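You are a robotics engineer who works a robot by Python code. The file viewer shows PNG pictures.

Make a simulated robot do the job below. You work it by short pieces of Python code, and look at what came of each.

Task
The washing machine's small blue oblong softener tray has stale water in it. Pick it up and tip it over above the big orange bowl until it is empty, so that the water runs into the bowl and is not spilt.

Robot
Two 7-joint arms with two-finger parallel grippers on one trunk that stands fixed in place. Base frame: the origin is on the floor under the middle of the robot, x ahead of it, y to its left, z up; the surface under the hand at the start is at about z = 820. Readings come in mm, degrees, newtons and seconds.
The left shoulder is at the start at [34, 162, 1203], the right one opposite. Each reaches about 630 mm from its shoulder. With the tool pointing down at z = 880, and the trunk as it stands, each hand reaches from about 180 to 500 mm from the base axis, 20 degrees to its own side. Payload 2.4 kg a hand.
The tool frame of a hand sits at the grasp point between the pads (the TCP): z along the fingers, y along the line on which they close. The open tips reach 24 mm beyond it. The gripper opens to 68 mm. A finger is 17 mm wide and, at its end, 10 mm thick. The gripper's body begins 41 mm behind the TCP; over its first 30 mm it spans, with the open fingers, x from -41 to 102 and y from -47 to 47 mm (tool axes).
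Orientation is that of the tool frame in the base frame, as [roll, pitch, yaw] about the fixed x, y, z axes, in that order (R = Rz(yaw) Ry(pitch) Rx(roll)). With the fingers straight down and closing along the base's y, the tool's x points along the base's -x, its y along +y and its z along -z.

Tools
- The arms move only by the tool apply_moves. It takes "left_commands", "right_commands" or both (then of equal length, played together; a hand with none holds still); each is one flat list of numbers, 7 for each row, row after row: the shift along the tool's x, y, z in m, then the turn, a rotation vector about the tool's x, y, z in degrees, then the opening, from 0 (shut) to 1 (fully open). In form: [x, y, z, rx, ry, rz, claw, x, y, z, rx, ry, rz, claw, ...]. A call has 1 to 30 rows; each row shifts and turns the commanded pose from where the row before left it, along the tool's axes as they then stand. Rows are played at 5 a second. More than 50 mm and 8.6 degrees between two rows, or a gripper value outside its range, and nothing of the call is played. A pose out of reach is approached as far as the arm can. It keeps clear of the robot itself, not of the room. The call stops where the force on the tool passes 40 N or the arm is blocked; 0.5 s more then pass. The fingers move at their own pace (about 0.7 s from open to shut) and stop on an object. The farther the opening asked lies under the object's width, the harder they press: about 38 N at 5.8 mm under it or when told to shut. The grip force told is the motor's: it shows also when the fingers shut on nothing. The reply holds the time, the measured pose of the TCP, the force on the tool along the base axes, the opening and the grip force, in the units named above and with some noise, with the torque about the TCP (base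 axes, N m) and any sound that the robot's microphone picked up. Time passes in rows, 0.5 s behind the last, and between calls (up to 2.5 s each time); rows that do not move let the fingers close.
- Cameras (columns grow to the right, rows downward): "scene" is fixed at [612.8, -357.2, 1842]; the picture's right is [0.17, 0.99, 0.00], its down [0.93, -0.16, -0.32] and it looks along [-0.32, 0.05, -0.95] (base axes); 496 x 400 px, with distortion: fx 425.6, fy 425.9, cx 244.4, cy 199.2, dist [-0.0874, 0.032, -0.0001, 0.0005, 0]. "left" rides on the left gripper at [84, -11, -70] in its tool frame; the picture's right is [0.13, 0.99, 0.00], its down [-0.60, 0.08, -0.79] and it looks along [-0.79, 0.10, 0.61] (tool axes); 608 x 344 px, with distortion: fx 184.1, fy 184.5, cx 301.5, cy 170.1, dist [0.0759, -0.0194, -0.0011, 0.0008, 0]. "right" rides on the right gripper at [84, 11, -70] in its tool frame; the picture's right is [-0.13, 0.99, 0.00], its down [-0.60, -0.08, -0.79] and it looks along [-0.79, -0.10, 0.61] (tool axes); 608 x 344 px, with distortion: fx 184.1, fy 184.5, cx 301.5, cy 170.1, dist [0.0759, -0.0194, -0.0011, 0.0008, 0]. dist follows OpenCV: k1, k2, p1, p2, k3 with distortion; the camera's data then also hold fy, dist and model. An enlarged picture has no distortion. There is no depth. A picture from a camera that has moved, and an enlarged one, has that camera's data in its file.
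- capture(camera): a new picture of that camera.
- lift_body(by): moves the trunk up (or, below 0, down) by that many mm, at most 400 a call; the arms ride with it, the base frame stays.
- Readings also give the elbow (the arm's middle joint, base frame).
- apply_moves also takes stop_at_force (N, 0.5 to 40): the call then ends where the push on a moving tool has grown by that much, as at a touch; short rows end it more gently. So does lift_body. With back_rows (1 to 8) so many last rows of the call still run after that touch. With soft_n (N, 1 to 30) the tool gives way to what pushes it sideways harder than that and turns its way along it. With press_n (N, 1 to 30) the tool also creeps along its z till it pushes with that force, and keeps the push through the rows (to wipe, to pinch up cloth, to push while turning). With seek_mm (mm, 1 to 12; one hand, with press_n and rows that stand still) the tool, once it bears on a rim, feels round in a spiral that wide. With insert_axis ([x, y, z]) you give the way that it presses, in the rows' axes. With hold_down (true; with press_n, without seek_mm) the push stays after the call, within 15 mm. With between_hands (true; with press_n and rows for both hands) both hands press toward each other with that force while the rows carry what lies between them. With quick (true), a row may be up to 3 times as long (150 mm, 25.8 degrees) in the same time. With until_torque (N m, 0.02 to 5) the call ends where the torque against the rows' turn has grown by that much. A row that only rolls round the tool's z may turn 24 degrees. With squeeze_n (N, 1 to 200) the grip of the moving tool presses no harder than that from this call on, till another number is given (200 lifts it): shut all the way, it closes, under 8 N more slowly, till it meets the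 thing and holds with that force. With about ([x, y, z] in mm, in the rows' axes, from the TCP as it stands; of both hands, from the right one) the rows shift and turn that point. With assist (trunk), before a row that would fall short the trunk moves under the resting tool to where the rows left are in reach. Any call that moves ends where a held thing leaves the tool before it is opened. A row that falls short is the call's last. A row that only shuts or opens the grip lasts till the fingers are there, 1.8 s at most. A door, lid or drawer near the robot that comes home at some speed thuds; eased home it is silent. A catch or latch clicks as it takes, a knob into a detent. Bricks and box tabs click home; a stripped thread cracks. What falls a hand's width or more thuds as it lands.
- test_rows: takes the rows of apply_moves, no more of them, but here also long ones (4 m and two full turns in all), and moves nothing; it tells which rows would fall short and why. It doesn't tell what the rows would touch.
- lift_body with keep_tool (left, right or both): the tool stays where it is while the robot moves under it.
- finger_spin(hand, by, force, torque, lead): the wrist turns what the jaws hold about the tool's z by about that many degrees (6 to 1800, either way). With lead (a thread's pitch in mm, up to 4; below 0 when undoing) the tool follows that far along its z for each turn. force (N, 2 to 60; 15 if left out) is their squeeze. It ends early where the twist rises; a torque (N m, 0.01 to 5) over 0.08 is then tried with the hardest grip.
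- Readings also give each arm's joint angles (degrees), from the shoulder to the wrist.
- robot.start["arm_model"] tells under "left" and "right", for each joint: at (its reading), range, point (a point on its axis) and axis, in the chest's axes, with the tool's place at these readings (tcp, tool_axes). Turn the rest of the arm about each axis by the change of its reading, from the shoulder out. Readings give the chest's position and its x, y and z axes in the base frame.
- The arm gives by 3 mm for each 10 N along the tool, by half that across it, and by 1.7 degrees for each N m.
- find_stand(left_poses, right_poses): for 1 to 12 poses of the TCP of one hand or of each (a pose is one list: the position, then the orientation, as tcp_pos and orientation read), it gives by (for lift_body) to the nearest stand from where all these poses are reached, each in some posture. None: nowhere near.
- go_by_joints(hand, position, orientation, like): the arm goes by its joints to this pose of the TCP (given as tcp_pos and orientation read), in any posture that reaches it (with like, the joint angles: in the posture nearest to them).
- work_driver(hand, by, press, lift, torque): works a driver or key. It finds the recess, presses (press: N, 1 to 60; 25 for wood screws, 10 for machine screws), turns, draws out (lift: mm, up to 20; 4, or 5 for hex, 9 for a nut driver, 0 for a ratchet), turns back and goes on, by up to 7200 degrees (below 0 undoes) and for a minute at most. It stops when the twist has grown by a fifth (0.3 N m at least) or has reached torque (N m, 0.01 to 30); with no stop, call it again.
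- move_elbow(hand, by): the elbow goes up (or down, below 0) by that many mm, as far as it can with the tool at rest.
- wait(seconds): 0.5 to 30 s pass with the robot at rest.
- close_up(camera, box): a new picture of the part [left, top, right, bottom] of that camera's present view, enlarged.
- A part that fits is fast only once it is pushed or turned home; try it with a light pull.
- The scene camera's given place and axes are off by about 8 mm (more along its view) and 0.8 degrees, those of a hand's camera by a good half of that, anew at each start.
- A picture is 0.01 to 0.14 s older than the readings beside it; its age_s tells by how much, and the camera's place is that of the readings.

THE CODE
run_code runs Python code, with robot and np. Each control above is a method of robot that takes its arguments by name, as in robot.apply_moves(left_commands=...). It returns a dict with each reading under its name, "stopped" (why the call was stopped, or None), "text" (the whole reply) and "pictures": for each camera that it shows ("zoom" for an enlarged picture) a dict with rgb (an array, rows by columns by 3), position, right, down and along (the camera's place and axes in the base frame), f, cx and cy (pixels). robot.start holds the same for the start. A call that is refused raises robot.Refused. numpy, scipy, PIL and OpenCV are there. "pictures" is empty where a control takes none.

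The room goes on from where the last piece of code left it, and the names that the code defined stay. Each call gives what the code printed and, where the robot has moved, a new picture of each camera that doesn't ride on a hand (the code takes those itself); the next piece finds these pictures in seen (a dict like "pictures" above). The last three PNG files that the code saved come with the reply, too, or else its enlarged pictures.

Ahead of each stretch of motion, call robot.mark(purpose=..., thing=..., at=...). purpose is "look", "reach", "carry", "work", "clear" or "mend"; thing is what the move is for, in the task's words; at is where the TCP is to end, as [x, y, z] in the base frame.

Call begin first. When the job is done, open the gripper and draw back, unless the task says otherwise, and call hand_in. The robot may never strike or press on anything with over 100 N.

Request:
begin()

```text
The code runs in /workdir/runs/start0.
time: 0.0
left_tcp_pos: [323.4, -57.2, 1269.2]
left_orientation: [179.9, -0.1, -180.0]
left_wrist_force: [-0.9, 0.1, -0.5]
left_torque: [-0.02, -0.01, -0.01]
left_gripper_width: 68.0
left_grip_force: 0.2
left_joint angles: [125.2, -3.7, -75.9, 58.1, 113.1, -115.1, 71.1]
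left_elbow: [231.4, 119.7, 1335.2]
right_tcp_pos: [221.5, -241.8, 1261.6]
right_orientation: [180.0, 0.0, -179.9]
right_wrist_force: [-0.1, 0.1, 0.7]
right_torque: [0.03, 0.04, 0.01]
right_gripper_width: 67.7
right_grip_force: 0.1
right_joint angles: [170.2, 64.9, -121.7, 112.2, 133.2, -115.3, 48.3]
right_elbow: [73.1, -368.1, 1319.3]
trunk travel left (down, up): [-417.0, 433.0]
chest position: [18.7, -2.5, 1204.3]
chest axes: [[0.9982, 0.0001, -0.0603], [0.0, 1.0, 0.0022], [0.0603, -0.0022, 0.9982]]
at 0 s; pictures: scene
```

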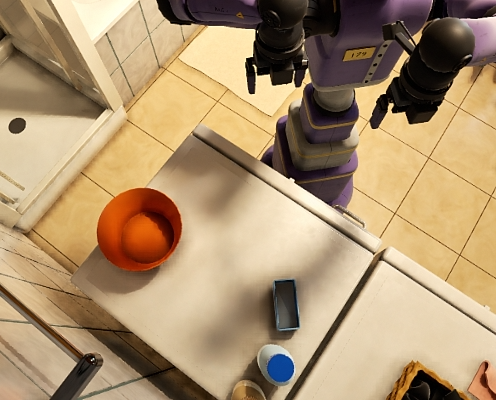

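```python
from PIL import Image
import json
print({k:v for k,v in robot.start.items() if k not in('pictures','text')})
def save(p,name,s=1):
    im=Image.fromarray(np.asarray(p['rgb']).astype(np.uint8))
    if s!=1: im=im.resize((int(im.width*s),int(im.height*s)),Image.LANCZOS)
    im.save(name)
S0=robot.start['pictures']['scene']
print({k:v for k,v in S0.items() if k!='rgb'})
save(S0,'s0.png',2)
L0=robot.capture(camera='left')['pictures']['left']
R0=robot.capture(camera='right')['pictures']['right']
save(L0,'l0.png',2);save(R0,'r0.png',2)
print({k:v for k,v in L0.items() if k!='rgb'})
print({k:v for k,v in R0.items() if k!='rgb'})
```

```text
{'stopped': None, 'time': 0.0, 'left_tcp_pos': [323.4, -57.2, 1269.2], 'left_orientation': [179.9, -0.1, -180.0], 'left_wrist_force': [-0.9, 0.1, -0.5], 'left_torque': [-0.02, -0.01, -0.01], 'left_gripper_width': 68.0, 'left_grip_force': 0.2, 'left_joint angles': [125.2, -3.7, -75.9, 58.1, 113.1, -115.1, 71.1], 'left_elbow': [231.4, 119.7, 1335.2], 'right_tcp_pos': [221.5, -241.8, 1261.6], 'right_orientation': [180.0, 0.0, -179.9], 'right_wrist_force': [-0.1, 0.1, 0.7], 'right_torque': [0.03, 0.04, 0.01], 'right_gripper_width': 67.7, 'right_grip_force': 0.1, 'right_joint angles': [170.2, 64.9, -121.7, 112.2, 133.2, -115.3, 48.3], 'right_elbow': [73.1, -368.1, 1319.3], 'trunk travel left (down, up)': [-417.0, 433.0], 'chest position': [18.7, -2.5, 1204.3], 'chest axes': [[0.9982, 0.0001, -0.0603], [0.0, 1.0, 0.0022], [0.0603, -0.0022, 0.9982]], 'arm_model': {'left': {'at': [125.18, -3.72, -75.89, 58.11, 113.06, -115.13, 71.07], 'range': [[-66.0, 170.0], [-23.0, 147.0], [-147.0, 147.0], [2.0, 144.0], [-164.0, 164.0], [-115.0, 115.0], [-172.0, 172.0]], 'point': [[15.4, 103.7, -0.1], [15.4, 164.8, -0.2], [73.8, 160.3, 41.3], [204.9, 124.2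, 142.4], [244.5, 75.8, 184.4], [284.5, -52.6, 251.2], [287.9, -52.8, 196.3]], 'axis': [[-0.0001, -1.0, 0.0022], [-0.5793, 0.0018, 0.8151], [-0.8134, 0.0638, -0.5782], [0.5488, -0.2451, -0.7992], [-0.2661, 0.8551, -0.445], [-0.9441, -0.3244, -0.0587], [-0.0631, 0.0031, 0.998]], 'slides': [False, False, False, False, False, False, False], 'tcp': [294.9, -53.1, 85.6], 'tool_axes': [[-0.998, 0.0, -0.0631], [0.0002, 1.0, -0.0031], [0.0631, -0.0031, -0.998]]}, 'right': {'at': [170.19, 64.88, -121.74, 112.18, 133.2, -115.33, 48.26], 'range': [[-66.0, 170.0], [-23.0, 147.0], [-147.0, 147.0], [2.0, 144.0], [-164.0, 164.0], [-115.0, 115.0], [-172.0, 172.0]], 'point': [[15.4, -98.5, 0.3], [15.4, -159.6, 0.5], [20.5, -224.5, 30.7], [49.2, -366.5, 118.7], [97.8, -337.0, 168.2], [183.8, -235.4, 237.6], [187.3, -235.6, 182.7]], 'axis': [[-0.0001, -1.0, 0.0022], [0.986, -0.0005, -0.1667], [0.0707, -0.9045, 0.4206], [-0.7591, 0.2248, 0.6109], [0.5726, 0.677, 0.4623], [0.7454, -0.6647, 0.0502], [0.0635, -0.0041, -0.998]], 'slides': [False, False, False, False, False, False, False], 'tcp': [194.3, -236.1, 71.9], 'tool_axes': [[-0.998, -0.0014, -0.0635], [-0.0012, 1.0, -0.0042], [0.0635, -0.0041, -0.998]]}}}
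{'position': array([ 612.8, -357.2, 1842. ]), 'right': array([0.1696, 0.9855, 0.    ]), 'down': array([ 0.9334, -0.1606, -0.3208]), 'along': array([-0.3161,  0.0544, -0.9472]), 'f': 425.6, 'cx': 244.4, 'cy': 199.2, 'fy': 425.9, 'dist': array([-0.0874,  0.032 , -0.0001,  0.0005,  0.    ]), 'model': 'radial', 'age_s': 0.132}
{'position': array([ 240.3,  -70.9, 1341.5]), 'right': array([-1.276e-01,  9.918e-01,  5.000e-04]), 'down': array([0.6059, 0.0776, 0.7917]), 'along': array([ 0.7853,  0.1013, -0.6109]), 'f': 184.1, 'cx': 301.5, 'cy': 170.1, 'fy': 184.5, 'dist': array([ 0.0759, -0.0194, -0.0011,  0.0008,  0.    ]), 'model': 'radial', 'age_s': 0.13}
{'position': array([ 138.2, -231.5, 1331.8]), 'right': array([0.1281, 0.9918, 0.001 ]), 'down': array([ 0.6044, -0.0788,  0.7928]), 'along': array([ 0.7863, -0.1009, -0.6095]), 'f': 184.1, 'cx': 301.5, 'cy': 170.1, 'fy': 184.5, 'dist': array([ 0.0759, -0.0194, -0.0011,  0.0008,  0.    ]), 'model': 'radial', 'age_s': 0.123}
at 0 s; pictures: s0.png, l0.png, r0.png
```

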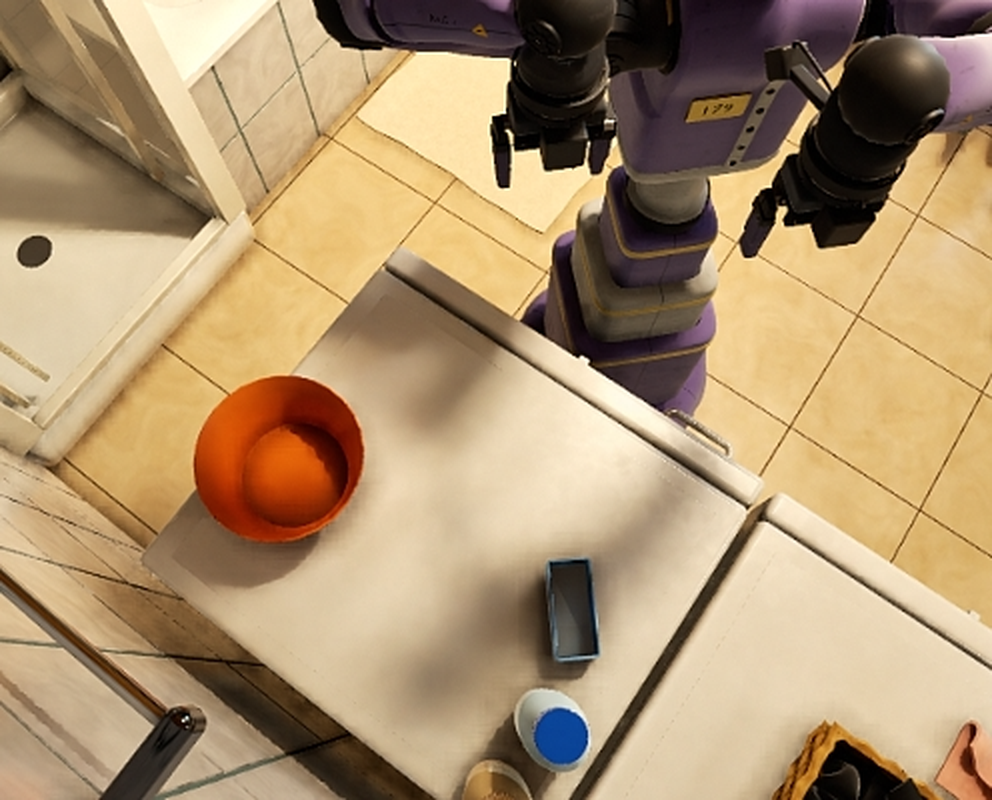

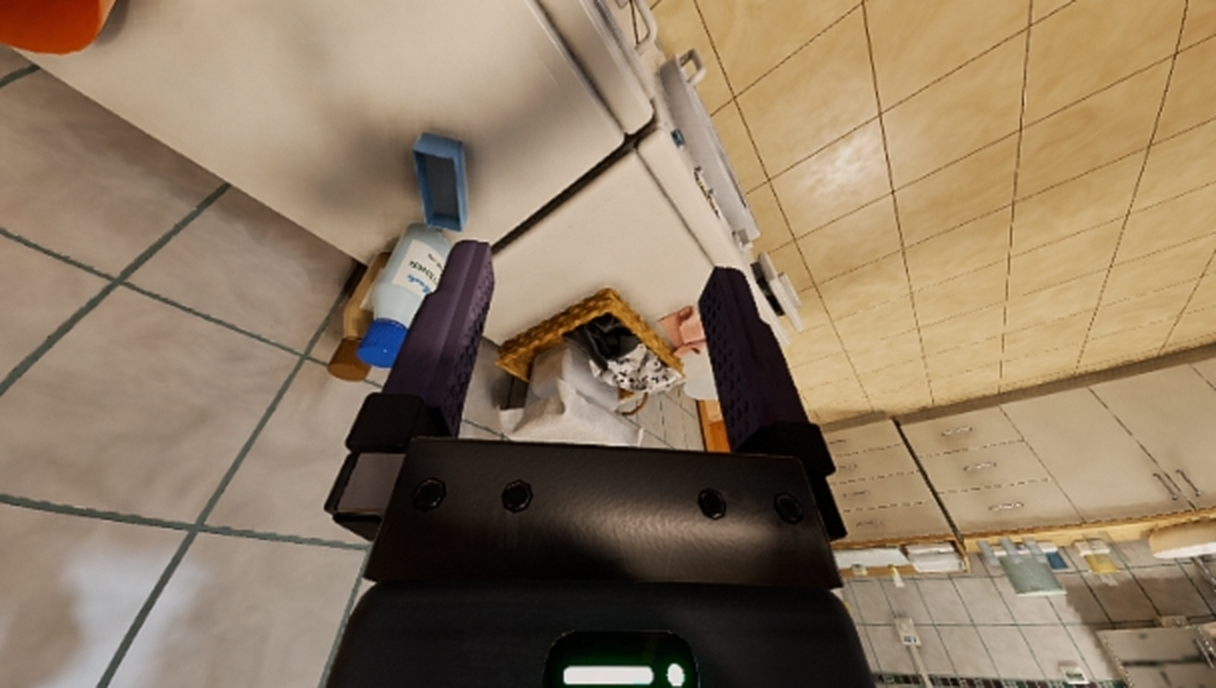

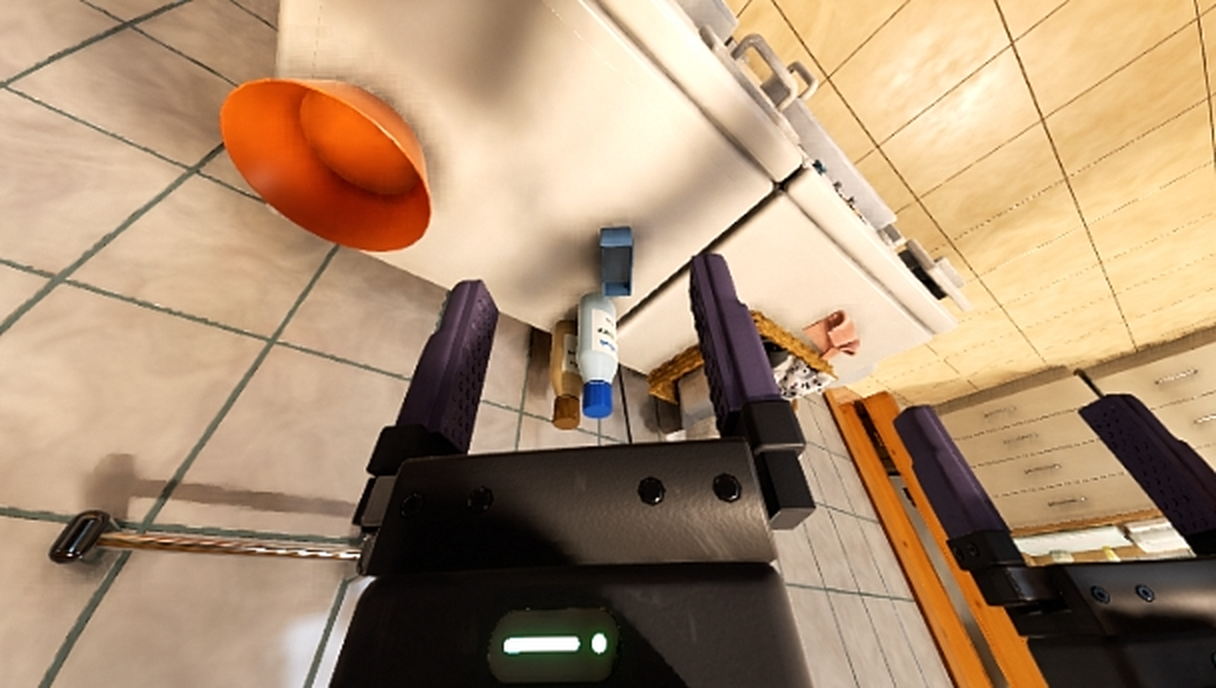

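```python
Zs=robot.close_up(camera='scene',box=[250,265,325,340])['pictures']['zoom']
Zl=robot.close_up(camera='left',box=[185,55,255,125])['pictures']['zoom']
Zr=robot.close_up(camera='right',box=[280,100,340,160])['pictures']['zoom']
for z,n in((Zs,'zs'),(Zl,'zl'),(Zr,'zr')):
    print(z['rgb'].shape,{k:v for k,v in z.items() if k!='rgb'}); save(z,n+'.png')
```

```text
(394, 496, 3) {'position': array([ 612.8, -357.2, 1842. ]), 'right': array([0.1696, 0.9855, 0.    ]), 'down': array([ 0.9334, -0.1606, -0.3208]), 'along': array([-0.3161,  0.0544, -0.9472]), 'f': 2191.3, 'cx': 23.3, 'cy': -339.4, 'age_s': 0.132}
(346, 608, 3) {'position': array([ 240.3,  -70.9, 1341.5]), 'right': array([-1.276e-01,  9.918e-01,  5.000e-04]), 'down': array([0.6059, 0.0776, 0.7917]), 'along': array([ 0.7853,  0.1013, -0.6109]), 'f': 938.2, 'cx': 707.7, 'cy': 567.8, 'age_s': 0.13}
(346, 608, 3) {'position': array([ 138.2, -231.5, 1331.8]), 'right': array([0.1281, 0.9918, 0.001 ]), 'down': array([ 0.6044, -0.0788,  0.7928]), 'along': array([ 0.7863, -0.1009, -0.6095]), 'f': 1075.4, 'cx': 254.8, 'cy': 403.9, 'age_s': 0.123}
at 0 s; pictures: zs.png, zl.png, zr.png
```

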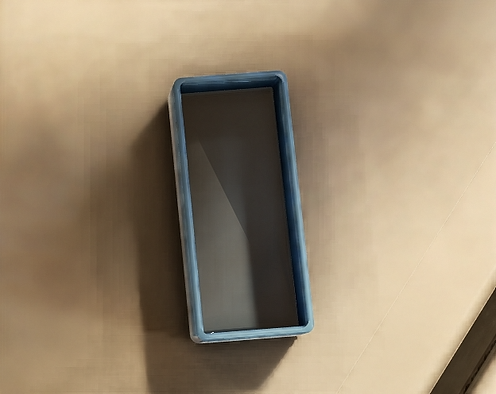

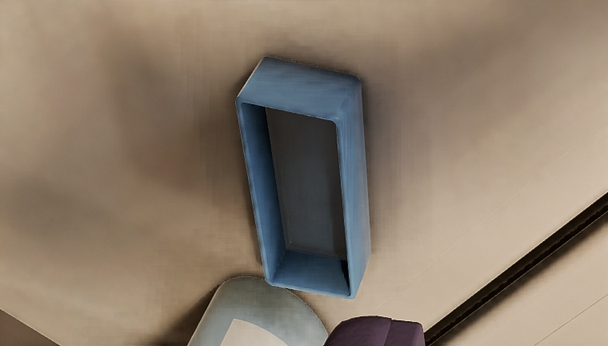

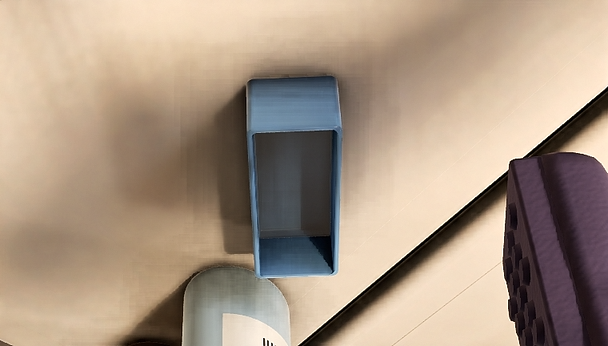

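```python
import cv2
np.set_printoptions(precision=1,suppress=True)
def ray(p,u,v):
    if 'dist' in p and p.get('dist') is not None:
        K=np.array([[p['f'],0,p['cx']],[0,p.get('fy',p['f']),p['cy']],[0,0,1.]])
        x,y=cv2.undistortPoints(np.array([[[u,v]]],float),K,np.array(p['dist'],float))[0,0]
    else:
        x=(u-p['cx'])/p['f'];y=(v-p['cy'])/p['f']
    d=np.array(p['along'])+x*np.array(p['right'])+y*np.array(p['down'])
    return np.array(p['position'],float),d/np.linalg.norm(d)
def onz(p,u,v,z):
    o,d=ray(p,u,v);return o+d*(z-o[2])/d[2]
def tri(*obs):
    A=np.zeros((3,3));b=np.zeros(3);rs=[ray(*o) for o in obs]
    for o,d in rs:
        M=np.eye(3)-np.outer(d,d);A+=M;b+=M@o
    X=np.linalg.solve(A,b)
    return X,np.array([np.linalg.norm(np.cross(X-o,d)) for o,d in rs])
def proj(p,X):
    X=np.atleast_2d(np.array(X,float))-np.array(p['position'])
    c=np.stack([X@np.array(p['right']),X@np.array(p['down']),X@np.array(p['along'])],1)
    K=np.array([[p['f'],0,p['cx']],[0,p.get('fy',p['f']),p['cy']],[0,0,1.]])
    return cv2.projectPoints(c,np.zeros(3),np.zeros(3),K,np.array(p.get('dist',np.zeros(5)),float))[0][:,0]
cs=[(174,78),(286,71),(314,331),(196,341)]
cl=[(236,96),(343,117),(354,299),(266,285)]
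cr=[(249,130),(340,126),(337,275),(256,278)]
for a,b,c in zip(cs,cl,cr):
    print(tri((Zs,*a),(Zl,*b),(Zr,*c)),tri((Zl,*b),(Zr,*c)))
print('bottom',tri((Zl,264,56),(Zr,247,78)),tri((Zl,362,78),(Zr,337,76)))
print(onz(Zl,264,56,820),onz(Zl,362,78,820),onz(Zr,247,78,820),onz(Zr,337,76,820))
Bs=robot.close_up(camera='scene',box=[85,175,195,285])['pictures']['zoom']
Br=robot.close_up(camera='right',box=[100,25,225,135])['pictures']['zoom']
Ts=robot.close_up(camera='scene',box=[210,300,330,400])['pictures']['zoom']
save(Bs,'bs.png',2);save(Br,'br.png',2);save(Ts,'ts.png',2)
```

```text
(array([ 491.4, -273.7,  877.6]), array([4.1, 2.1, 6. ])) (array([ 501.7, -280.1,  861.5]), array([2.4, 2.4]))
(array([ 496.9, -225.2,  874.9]), array([4.8, 2.9, 7.4])) (array([ 510.8, -231.1,  853.7]), array([3., 3.]))
(array([ 605.4, -235.9,  877.6]), array([4.1, 1.7, 5.7])) (array([ 621.1, -241.3,  859.9]), array([1.4, 1.4]))
(array([ 601. , -284.9,  878.3]), array([3.3, 2. , 5.2])) (array([ 616. , -291.5,  861.4]), array([1.2, 1.2]))
bottom (array([ 505.4, -281.8,  809.8]), array([2.6, 2.6])) (array([ 510.7, -230.8,  809.7]), array([2.6, 2.6]))
[ 497.9 -275.9  820. ] [ 503. -226.  820.] [ 500.9 -282.2  820. ] [ 506.1 -232.1  820. ]
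at 0 s; pictures: bs.png, br.png, ts.png
```

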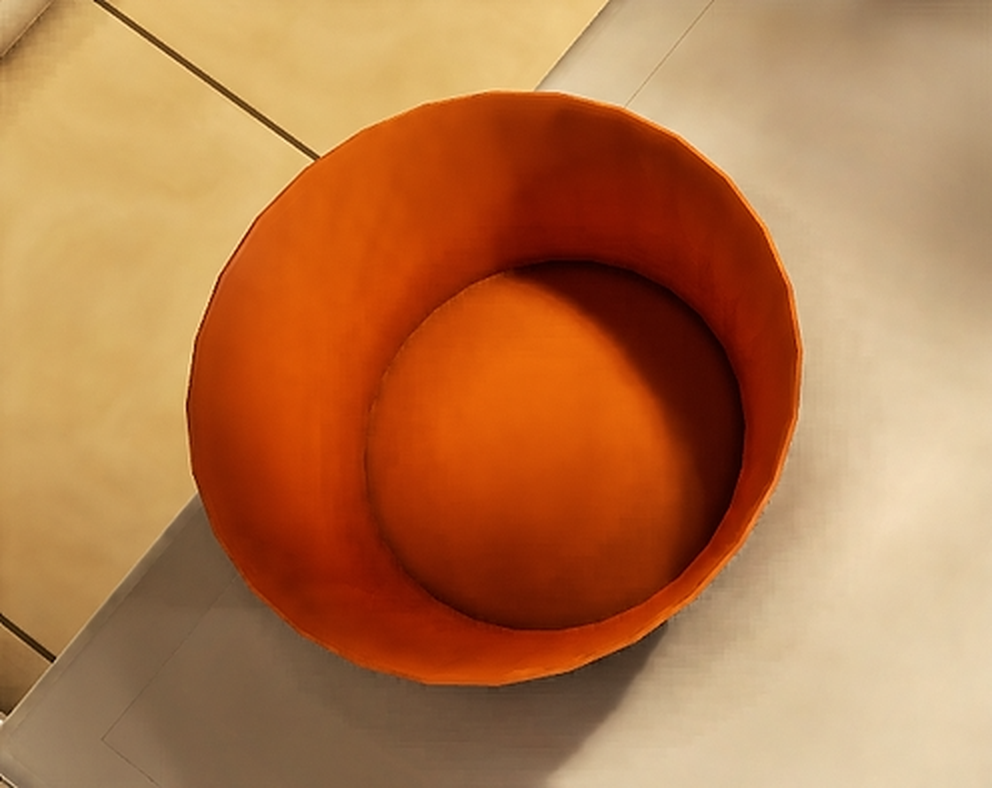

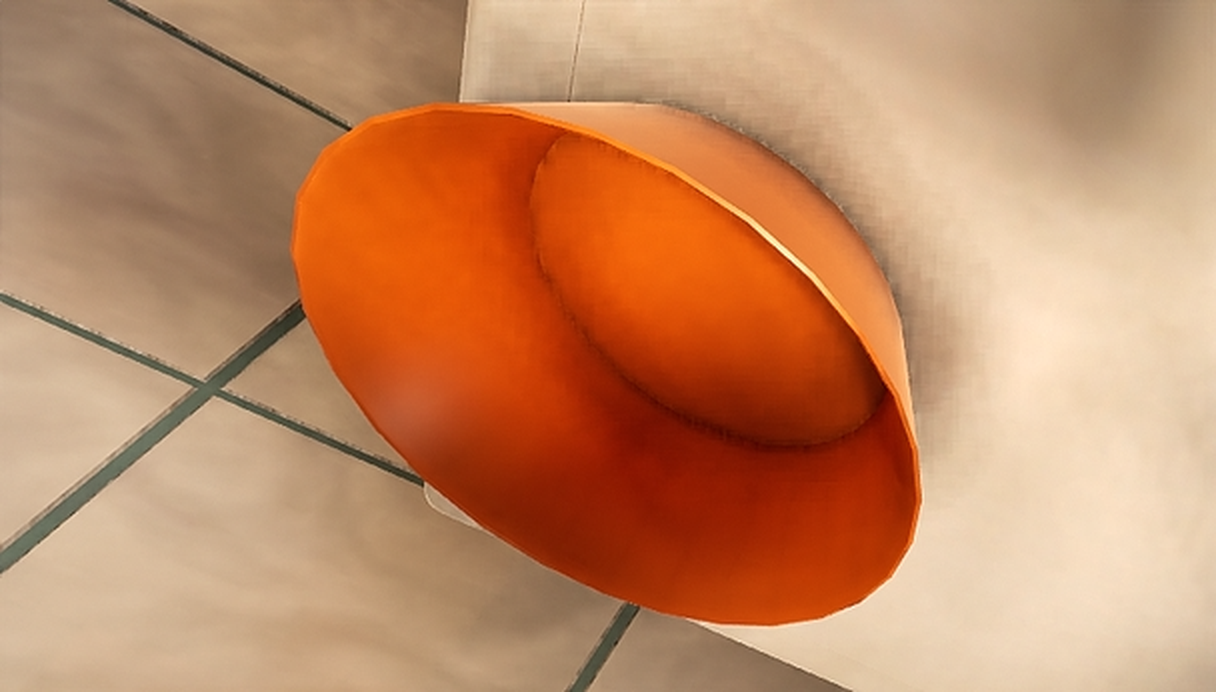

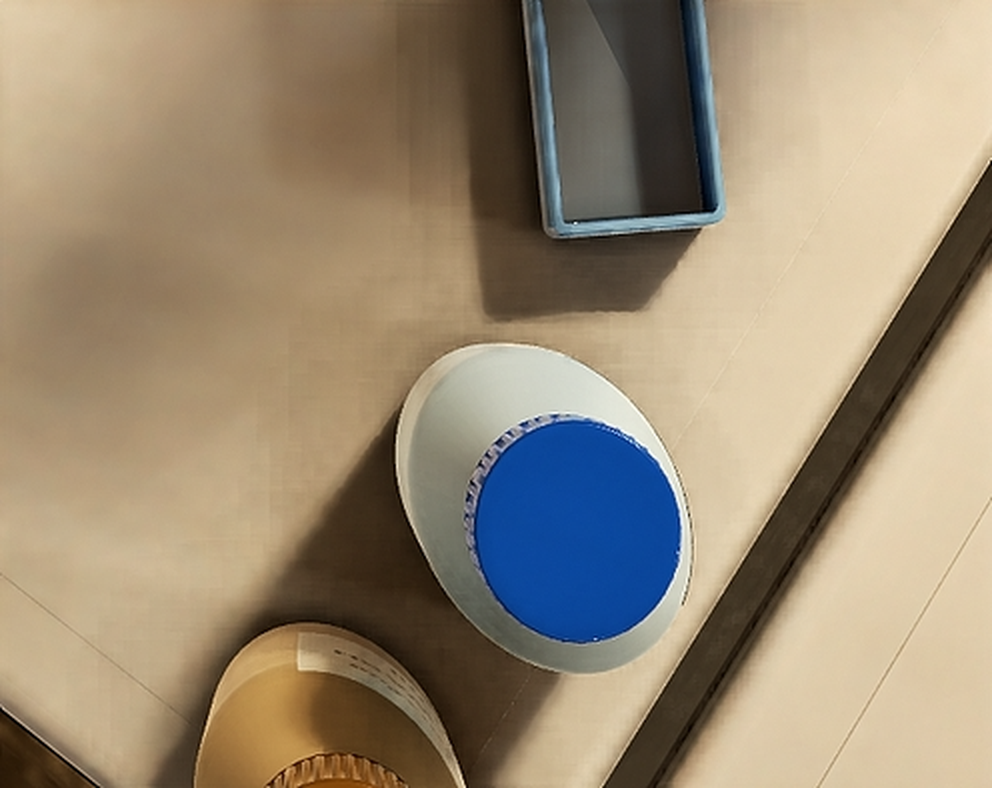

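```python
from scipy.optimize import least_squares
from scipy.spatial.transform import Rotation as Rot, Slerp
rs=np.array([(497,91),(628,110),(735,183),(792,305),(800,400),(770,500),(695,600),(565,670),(430,684),(310,647),(212,540),(187,405),(218,280),(310,163),(425,103)])/2
rr=np.array([(440,103),(325,145),(292,245),(325,360),(420,480),(545,568),(700,621),(780,624),(888,580),(921,500),(900,385),(815,275),(700,185),(580,125)])/2
bs=np.array([(570,259),(680,298),(745,420),(700,555),(540,630),(420,595),(366,460),(420,325)])/2
def circ(P):
    f=least_squares(lambda q:np.hypot(P[:,0]-q[0],P[:,1]-q[1])-q[2],[P[:,0].mean(),P[:,1].mean(),80]);return f.x,f.fun.std()
for z in (880,900,910,920,930,940,950):
    print(z,circ(np.array([onz(Bs,*p,z) for p in rs])),circ(np.array([onz(Br,*p,z) for p in rr])))
print(circ(np.array([onz(Bs,*p,824) for p in bs])))
print('cap',tri((Ts,290,265),(L0,190,174),(R0,299,203)))
print('cap2',tri((L0,174,182),(R0,283,209)))
for z in (860,870):print([onz(Zs,*a,z) for a in cs])
print('corners',[onz(S0,u/2,v/2,820) for u,v in[(400,247),(142,560),(762,485)]])
print(tri((S0,748/2,510/2),(L0,630/2,137/2),(R0,778/2,183/2)))
print('rail',tri((S0,185/2,722/2),(R0,78/2,535/2)))
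```

```text
880 (array([ 320.6, -557.9,  101.5]), np.float64(0.6366970352528573)) (array([ 355.2, -597.8,  109.1]), np.float64(1.1296382908156237))
900 (array([ 326.7, -553.7,   99.4]), np.float64(0.6234600906530003)) (array([ 345.6, -581.6,  104.3]), np.float64(1.0796321690442405))
910 (array([ 329.7, -551.6,   98.4]), np.float64(0.6168416183530758)) (array([ 340.8, -573.5,  101.9]), np.float64(1.0546291081585302))
920 (array([ 332.7, -549.5,   97.3]), np.float64(0.610223146053141)) (array([ 336. , -565.4,   99.5]), np.float64(1.029626047272843))
930 (array([ 335.8, -547.4,   96.2]), np.float64(0.6036046737532043)) (array([ 331.2, -557.2,   97.1]), np.float64(1.0046229863871545))
940 (array([ 338.8, -545.3,   95.2]), np.float64(0.5969862014532898)) (array([ 326.4, -549.1,   94.6]), np.float64(0.979619925501451))
950 (array([ 341.9, -543.3,   94.1]), np.float64(0.5903677291533651)) (array([ 321.6, -541. ,   92.2]), np.float64(0.9546168646157672))
(array([ 329.9, -550.9,   66.1]), np.float64(0.7946069235371326))
cap (array([ 665.6, -305. , 1054.1]), array([3.7, 2. , 2.6]))
cap2 (array([ 731.6, -374.2, 1039.1]), array([0.7, 0.7]))
[array([ 489.5, -268. ,  860. ]), array([ 494.9, -218.3,  860. ]), array([ 605.2, -229.4,  860. ]), array([ 600.7, -280.1,  860. ])]
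[array([ 490.7, -268.9,  870. ]), array([ 496.1, -219.7,  870. ]), array([ 605.3, -230.7,  870. ]), array([ 600.8, -280.9,  870. ])]
corners [array([  38.2, -380.4,  820. ]), array([ 404. , -747.4,  820. ]), array([440.4,  15.2, 820. ])]
(array([468.6,  -8.8, 811.7]), array([2.4, 4.7, 5.9]))
rail (array([ 514.4, -630.1, 1241.8]), array([109.6, 109.6]))
at 0 s; pictures: none, as the robot has not moved
```

```python
AM=robot.start['arm_model']['right']
CP=np.array(robot.start['chest position']);CA=np.array(robot.start['chest axes'])
print(CP+CA.T@np.array(AM['tcp']),CP+CA@np.array(AM['tcp']),CP+np.array(AM['tcp']))
print(np.round(np.array(AM['tool_axes']),3).tolist())
print(np.round(CA.T@np.array(AM['tool_axes']).T,3).tolist(),np.round(CA.T@np.array(AM['tool_axes']),3).tolist())
def fk(q,dz=0):
    R=np.eye(3);t=np.zeros(3);pts=[]
    for i in range(7):
        a=np.array(AM['axis'][i]);a=a/np.linalg.norm(a);p=np.array(AM['point'][i])
        pts.append(R@p+t)
        Ri=Rot.from_rotvec(a*np.radians(q[i]-AM['at'][i])).as_matrix()
        t=t+R@(p-Ri@p);R=R@Ri
    W=lambda x:CP+[0,0,dz]+CA.T@x
    return W(R@np.array(AM['tcp'])+t),CA.T@R@np.array(AM['tool_axes']).T,np.array([W(p) for p in pts])
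print(fk(AM['at']))
def Rgrasp(psi,th,top=True):
    f=np.array([np.cos(np.radians(psi)),np.sin(np.radians(psi)),0]);u=np.array([0,0,1.])
    s,c=np.sin(np.radians(th)),np.cos(np.radians(th))
    z=s*f-c*u;x=(c*f+s*u)*(1 if top else -1)
    return np.stack([x,np.cross(z,x),z],1)
def rpy(R):return Rot.from_matrix(R).as_euler('xyz',degrees=True)
def Rof(e):return Rot.from_euler('xyz',e,degrees=True).as_matrix()
lo,hi=np.array(AM['range']).T
def ik(P,R,q0,dz=0,w=0.02):
    q0=np.clip(q0,lo+.5,hi-.5)
    def f(q):
        p,r,_=fk(q,dz)
        return np.r_[p-P,np.degrees(Rot.from_matrix(r@R.T).as_rotvec())*3,w*(q-q0)]
    s=least_squares(f,q0,bounds=(lo,hi));return s.x,np.linalg.norm(s.fun[:6])
G=np.array([523,-252,852.])
rng=np.random.default_rng(0)
for th,top in((45,True),(55,True),(22,False)):
    R=Rgrasp(-5.8,th,top)
    print(th,top,rpy(R),robot.find_stand(right_poses=[list(G)+list(rpy(R))])['text'])
    for k in range(5):
        q,e=ik(G,R,np.array(AM['at']) if k==0 else rng.uniform(lo,hi));print('  ',q,round(e,1),fk(q)[2][3])
for z in (845,850,855,860): print(z,[onz(Zs,*a,z) for a in[(182,94),(272,87),(298,325),(204,332)]])
print([onz(Zs,*a,869) for a in[(180,82),(280,76),(308,325),(204,332)]])
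```

```text
[ 217.  -238.7 1263.8] [ 208.3 -238.4 1288.3] [ 213.  -238.6 1276.2]
[[-0.998, -0.001, -0.064], [-0.001, 1.0, -0.004], [0.064, -0.004, -0.998]]
[[-1.0, -0.001, 0.003], [-0.001, 1.0, -0.002], [-0.003, -0.002, -1.0]] [[-0.992, -0.002, -0.124], [-0.001, 1.0, -0.002], [0.124, -0.002, -0.992]]
(array([ 217. , -238.7, 1263.8]), array([[-1., -0.,  0.],
       [-0.,  1., -0.],
       [-0., -0., -1.]]), array([[  34.1, -101. , 1203.5],
       [  34.1, -162.1, 1203.5],
       [  41. , -227.1, 1233.2],
       [  75. , -369.3, 1319. ],
       [ 126.5, -339.9, 1365.6],
       [ 216.5, -238.4, 1429.9],
       [ 216.7, -238.5, 1374.9]]))
45 True [180.  -45.   -5.8] by: -200.0
   [  78.9   22.4 -147.    43.9   20.7   -9.7  -55.5] 0.1 [ 248.3 -240.1 1126. ]
   [  66.1   30.5 -103.8   43.7 -140.3   18.2   67.2] 0.2 [ 226.1 -261.7 1097.9]
   [  62.1    7.2  147.     2.  -152.2  -13.  -172. ] 21.7 [ 224.4 -205.9 1062.7]
   [  62.1    7.2  147.     2.  -152.2  -13.  -172. ] 21.7 [ 224.4 -205.9 1062.7]
   [ -66.   147.    13.8   89.1 -164.    15.9  133.6] 109.7 [ 233.8 -287.2 1252.1]
55 True [180.  -55.   -5.8] by: -200.0
   [  76.3   23.1 -147.    46.7  -12.1  -22.2  -23.9] 0.1 [ 243.6 -242.9 1116.5]
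   [  34.8   11.6   -1.1   46.  -164.    23.1   -5.8] 2.6 [ 179.2 -209.6 1017.4]
   [  34.9    9.4    4.2   46.  -164.    23.7  -11.5] 2.7 [ 179.8 -203.2 1016.3]
   [  42.7   27.6  -49.3   46.7    6.9  -19.8 -128.9] 0.1 [ 187.9 -255.3 1043.4]
   [  57.3    8.  -147.     2.  -164.     4.1 -172. ] 162.4 [ 214.6 -181.3 1045.4]
22 False [180.   22.  174.2] by: -300.0
   [  71.4   15.3 -124.1   13.2  124.1  -36.8    1.7] 12.4 [ 248.3 -204.1 1102. ]
   [  68.8   18.2  -96.4   17.6  -87.8   39.5 -172. ] 12.8 [ 247.2 -212.1 1103.3]
   [  66.7    6.9   11.2    2.   164.    40.7 -172. ] 27.1 [ 257.5 -195.8 1120.3]
   [ 61.8  12.2 -20.1  13.2  25.6 -47.   -2.4] 12.4 [ 248.1 -204.  1101.5]
   [170.  116.  147.  108.7 153.   28.8 -83.2] 225.5 [  28.6 -370.9 1084. ]
845 [array([ 495.2, -264.5,  845. ]), array([ 499. , -223.9,  845. ]), array([ 601.5, -233.8,  845. ]), array([ 597.4, -274.8,  845. ])]
850 [array([ 495.8, -264.9,  850. ]), array([ 499.6, -224.6,  850. ]), array([ 601.6, -234.4,  850. ]), array([ 597.5, -275.2,  850. ])]
855 [array([ 496.4, -265.4,  855. ]), array([ 500.2, -225.2,  855. ]), array([ 601.6, -235.1,  855. ]), array([ 597.6, -275.6,  855. ])]
860 [array([ 497. , -265.9,  860. ]), array([ 500.7, -225.9,  860. ]), array([ 601.7, -235.7,  860. ]), array([ 597.7, -276. ,  860. ])]
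[array([ 492.8, -266.6,  869. ]), array([ 497.7, -222.6,  869. ]), array([ 602.5, -232.6,  869. ]), array([ 597.8, -276.7,  869. ])]
at 0 s; pictures: scene
```

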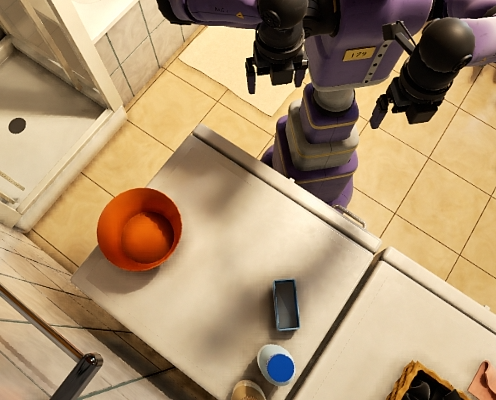

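```python
def rows_from(poses,P0,R0,grip):
    out=[];P,R=np.array(P0,float),R0
    for i,(p,r) in enumerate(poses):
        g=grip[i] if hasattr(grip,'__len__') else grip
        out+=list(R.T@(p-P)/1000)+list(np.degrees(Rot.from_matrix(R.T@r).as_rotvec()))+[g]
        P,R=p,r
    return [float(x) for x in out]
def Rz(a):return Rot.from_euler('z',a,degrees=True).as_matrix()
def mj(s):return 10*s**3-15*s**4+6*s**5
def ss(s):
    s=np.clip(s,0,1);return s*s*(3-2*s)
Ps=np.array(robot.start['right_tcp_pos']);Rs=Rof(robot.start['right_orientation'])
TH=45;PSI=-5.8
def reach_poses(dz,Pend,n=26):
    out=[]
    for i in range(1,n+1):
        s=i/n
        out.append(((Ps+[0,0,dz])*(1-s)+Pend*s,Rgrasp(-180+(PSI+180)*s,TH*ss((s-.4)/.6))))
    return out
def pour_pose(lip,psi,phi,al,lipoff):
    az=np.radians(psi+phi);ax=np.array([-np.sin(az),np.cos(az),0])
    Rt=Rot.from_rotvec(ax*np.radians(al)).as_matrix()@Rz(psi)
    return np.array(lip)-Rt@np.array(lipoff),Rt@Rgrasp(0,TH)
def sim(poses,dz,q=None,show=3):
    q=np.array(AM['at']) if q is None else q
    for i,(p,r) in enumerate(poses):
        q,e=ik(p,r,q,dz,w=.1)
        if i%show==show-1 or i==len(poses)-1:print('  ',i,q,round(e,1),fk(q,dz)[2][3],round(np.linalg.norm(fk(q,dz)[2][5]-fk(q,dz)[2][1])))
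    return q
pre=G+[-50,5,80]
for dz in (0,-120):
    print('dz',dz)
    q=sim(reach_poses(dz,pre)+[(G,Rgrasp(PSI,TH))],dz,show=6)
    for psi,phi in((-20,55),(-80,-55)):
        lo_=[84,23*np.sign(phi),16]
        p0=pour_pose([330,-540,1005],psi,phi,0,lo_)[0]
        car=[(G+[0,0,140*s],Rgrasp(PSI,TH)) for s in(.3,.6,1)]+[((G+[0,0,140])*(1-s)+p0*s,Rgrasp(PSI+(psi-PSI)*s,TH)) for s in np.linspace(.1,1,9)]
        print(' pour',psi,phi);q1=sim(car,dz,q,show=6)
        sim([pour_pose([330,-540,1005-50*min(1,a/60)],psi,phi,a,lo_) for a in range(10,131,10)],dz,q1)
for psi,phi in((-20,55),(-80,-55)):
    lo_=[84,23*np.sign(phi),16]
    poses=reach_poses(0,pre,10)+[(G,Rgrasp(PSI,TH)),(G+[0,0,140],Rgrasp(PSI,TH))]+[pour_pose([330,-540,1005-50*min(1,a/60)],psi,phi,a,lo_) for a in range(0,131,13)]
    print(robot.test_rows(right_commands=rows_from(poses,Ps,Rs,1))['text'])
```

```text
dz 0
   5 [ 151.7   66.2 -123.4  113.1  118.  -101.5    2.9] 0.0 [ 107.4 -372.1 1295.5] 298
   11 [ 133.6   59.8 -125.2  105.   107.7  -87.2  -41.9] 0.0 [ 149.7 -358.2 1281.8] 322
   17 [ 120.    46.3 -131.1  101.5   83.2  -73.6  -67.6] 0.0 [ 202.3 -321.3 1269.1] 332
   23 [ 105.4   44.7 -139.1   98.7   35.2  -47.6  -71. ] 0.1 [ 216.5 -318.  1222.6] 340
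   26 [  76.8   25.3 -137.4   44.5   28.7  -11.6  -72.6] 0.7 [ 243.5 -248.2 1121.7] 446
 pour -20 55
   5 [ 118.9   67.4 -147.    99.2   38.3  -29.5  -99.6] 0.1 [ 138.5 -377.4 1229.4] 338
   11 [  82.1  113.4 -108.    94.6   84.5  -16.4 -172. ] 7.9 [ -38.2 -391.5 1209.5] 351
   2 [  78.4  107.4  -96.1   99.7   56.8  -48.8 -159.7] 0.1 [ -11.8 -398.1 1212.8] 337
   5 [  76.4   92.1  -92.9   98.4   42.2  -81.1 -161. ] 0.1 [  50.4 -402.1 1197.2] 341
   8 [  78.4   73.5  -98.3   87.3   31.7 -105.7 -172. ] 0.1 [ 122.8 -384.2 1176.1] 369
   11 [  93.    44.4 -147.    65.3   52.3 -105.9 -172. ] 0.6 [ 215.  -319.2 1180.6] 416
   12 [  87.2   40.9 -147.    62.    49.3 -109.8 -172. ] 16.3 [ 221.1 -307.8 1161.6] 421
 pour -80 -55
   5 [ 114.5   48.2 -146.5   93.4   43.3  -45.1  -73.4] 0.1 [ 200.9 -330.7 1244.8] 354
   11 [ 118.4   68.4 -147.    95.9   50.5  -73.5  -58.2] 0.0 [ 135.4 -379.2 1226.8] 347
   2 [ 127.8   91.2 -140.   101.6   51.8  -58.4  -65. ] 0.1 [  55.2 -401.6 1193.7] 332
   5 [ 132.6  110.7 -134.2   97.3   73.8  -40.   -86.8] 0.2 [  -6.1 -392.6 1147.1] 344
   8 [ 151.2  127.9 -131.2   83.2  108.4  -48.2 -121.5] 0.2 [ -20.9 -363.1 1083.1] 379
   11 [ 169.5  135.1 -127.3   57.4  128.1  -68.4 -137.3] 0.2 [  12.7 -345.6 1049.3] 429
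   12 [ 170.   131.3 -136.2   45.1  147.4  -72.4 -145. ] 0.8 [  19.4 -353.7 1058.7] 445
dz -120
   5 [ 153.4   63.4 -120.9  108.2  121.  -105.6    1.8] 0.0 [ 109.  -366.  1187.1] 312
   11 [ 138.3   57.4 -120.2   99.1  112.9  -96.5  -43.9] 0.0 [ 148.1 -351.4 1179. ] 339
   17 [ 129.1   47.5 -124.    99.2   91.1  -86.   -75.4] 0.0 [ 186.6 -323.9 1175.6] 338
   23 [ 121.9   52.6 -131.4  106.9   54.9  -57.6  -92.6] 0.0 [ 183.7 -340.2 1145.5] 316
   26 [  99.3   41.1 -130.8   75.2   49.5  -27.8 -101.8] 0.2 [ 228.3 -304.3 1086.7] 397
 pour -20 55
   5 [ 134.6   75.4 -132.9  103.7   67.3  -50.4 -132.7] 0.1 [ 105.  -388.8 1122.2] 326
   11 [  83.   120.4  -80.8  101.5   88.   -44.2 -172. ] 14.4 [ -62.4 -381.5 1105.2] 332
   2 [  44.2  119.2  -52.6  100.8   81.7  -54.8 -170.9] 0.1 [ -18.6 -381.  1168.5] 334
   5 [  15.5  111.1  -22.8  101.2   63.2  -82.9 -168.6] 0.2 [  41.4 -389.  1163.3] 333
   8 [ -27.3  127.2    0.9   94.4   65.7  -93.  -168.7] 0.1 [ 130.2 -352.3 1195.2] 351
   11 [ -51.8  147.    -2.1   84.5   71.9  -97.4 -172. ] 4.1 [ 213.  -293.2 1176.7] 376
   12 [ -57.9  147.     0.3   83.9   66.4 -103.9 -172. ] 15.0 [ 222.5 -292.2 1157.5] 377
 pour -80 -55
   5 [ 129.1   56.5 -133.7   97.9   61.6  -60.  -100. ] 0.1 [ 164.4 -351.2 1155.5] 342
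   11 [ 139.7   75.1 -139.9  100.7   55.6  -92.7  -78.4] 0.0 [ 102.2 -389.  1126. ] 334
   2 [ 148.6   92.4 -131.5  102.6   62.2  -83.1  -80.9] 0.0 [  53.8 -402.  1081.5] 329
   5 [ 155.6  110.5 -123.3  100.    73.7  -73.9  -88.9] 0.0 [  17.5 -393.8 1020.7] 336
   8 [ 164.7  122.9 -116.1   90.4   91.3  -71.3  -98.8] 0.1 [   9.9 -375.7  975.2] 362
   11 [ 170.   131.  -112.8   76.9  113.   -69.2 -108. ] 0.1 [  12.2 -358.5  946.1] 393
   12 [ 170.   132.6 -113.6   71.8  123.   -67.8 -111.7] 0.1 [  11.2 -354.5  940.7] 403
right hand would fall short: row 13, 23 (row 13: joint 7 at its end (1 is at the shoulder); short by 23.0 mm and 1.0 degrees; another posture of the arm reaches the last pose; with assist the robot looks for a place from which the rows are in reach)
every row is in reach
at 0 s; pictures: scene
```

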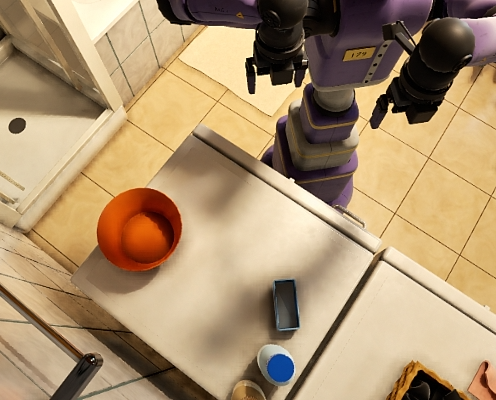

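```python
def trap(n,a=.2):
    t=np.linspace(0,1,n*20+1);v=np.minimum(ss(t/a),ss((1-t)/a));s=np.r_[0,np.cumsum((v[1:]+v[:-1])/2)];return (s/s[-1])[20::20]
G=np.array([525,-252,852.]);RG=Rgrasp(PSI,TH)
pre=G-80*RG[:,2]
poses=[(Ps*(1-s)+pre*s,Rgrasp(-179.9+(PSI+179.9)*s,TH*s)) for s in trap(28,.18)]
cmd=rows_from(poses,Ps,Rs,1);A=np.array(cmd).reshape(-1,7)
print(np.linalg.norm(A[:,:3],axis=1).max()*1000,np.linalg.norm(A[:,3:6],axis=1).max())
t=robot.test_rows(right_commands=cmd)['text'];print(t)
if t.startswith('every row'):
    robot.mark(purpose='reach',thing='blue softener tray',at=[float(x) for x in G])
    r=robot.apply_moves(right_commands=cmd);print(r['text'])
    CMD=poses[-1]
    R1=robot.capture(camera='right')['pictures']['right'];save(R1,'r1.png',2)
    print(pre,rpy(RG))
```

```text
18.772209770041457 7.83159358597767
every row is in reach
time: 6.5
left_tcp_pos: [323.7, -57.6, 1269.1]
left_orientation: [179.9, -0.1, -180.0]
left_wrist_force: [0.1, -0.2, -0.4]
left_torque: [0.04, 0.02, -0.01]
left_gripper_width: 68.0
left_grip_force: 0.0
left_joint angles: [125.3, -3.9, -75.8, 58.1, 113.2, -115.2, 71.3]
left_elbow: [230.9, 119.6, 1333.4]
right_tcp_pos: [467.6, -245.3, 909.2]
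right_orientation: [179.9, -44.9, -6.0]
right_wrist_force: [0.7, 1.5, -0.4]
right_torque: [-0.01, 0.01, 0.02]
right_gripper_width: 67.7
right_grip_force: 0.0
right_joint angles: [86.2, 49.7, -122.8, 89.9, 21.0, -37.4, -82.8]
right_elbow: [202.3, -329.3, 1168.1]
right joints allow a turn about the tool's z of: [360.0, -110.0]
trunk travel left (down, up): [-417.0, 433.0]
chest position: [20.4, -2.7, 1203.0]
chest axes: [[0.9981, 0.0001, -0.0615], [0.0, 1.0, 0.002], [0.0615, -0.002, 0.9981]]
[ 468.7 -246.3  908.6] [180.  -45.   -5.8]
at 7 s; pictures: scene, r1.png
```

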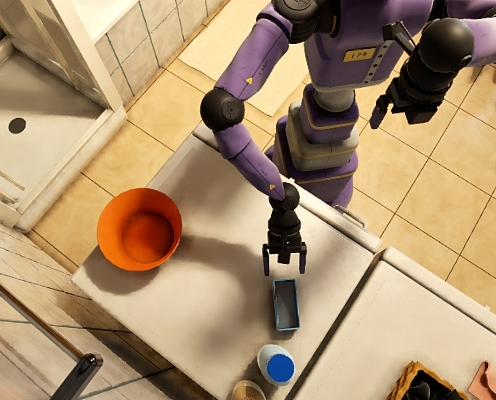

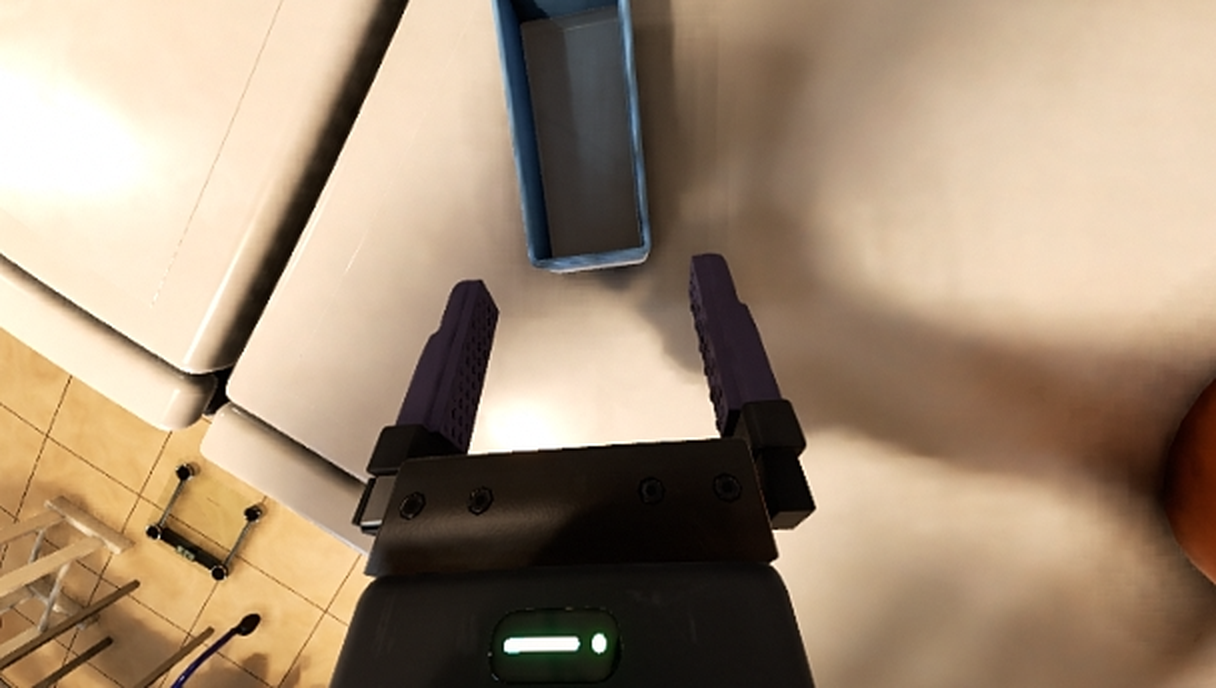

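```python
Z1=robot.close_up(camera='right',box=[200,0,400,200])['pictures']['zoom']
Zs1=robot.close_up(camera='scene',box=[235,235,335,340])['pictures']['zoom']
save(Z1,'z1.png',2);save(Zs1,'zs1.png',2)
im=Image.fromarray(R1['rgb']).crop((190,0,410,240)).resize((1100,1200),Image.LANCZOS);im.save('r1c.png')
print({k:v for k,v in Z1.items() if k!='rgb'})
P=np.array(r['right_tcp_pos']);R=Rof(r['right_orientation'])
for y in(-34,34):
    pts=[P+R@np.array([x,y,24]) for x in(8.5,-8.5)]
    print(y,(proj(R1,pts)-[190,0]+.5)*5,proj(Zs1,pts)*2)
```

```text
{'position': array([ 476.8, -257.6, 1017.8]), 'right': array([-0.2, -1. , -0.1]), 'down': array([-1. ,  0.2,  0.1]), 'along': array([-0.1,  0.1, -1. ]), 'f': 332.3, 'cx': 306.7, 'cy': 291.7, 'age_s': 0.125}
-34 [[288.9 662. ]
 [331.9 752.6]] [[596.9 300.9]
 [587.9 267.1]]
34 [[822.1 605.7]
 [809.6 707.5]] [[370.2 315.6]
 [364.8 281.5]]
at 7 s; pictures: z1.png, zs1.png, r1c.png
```

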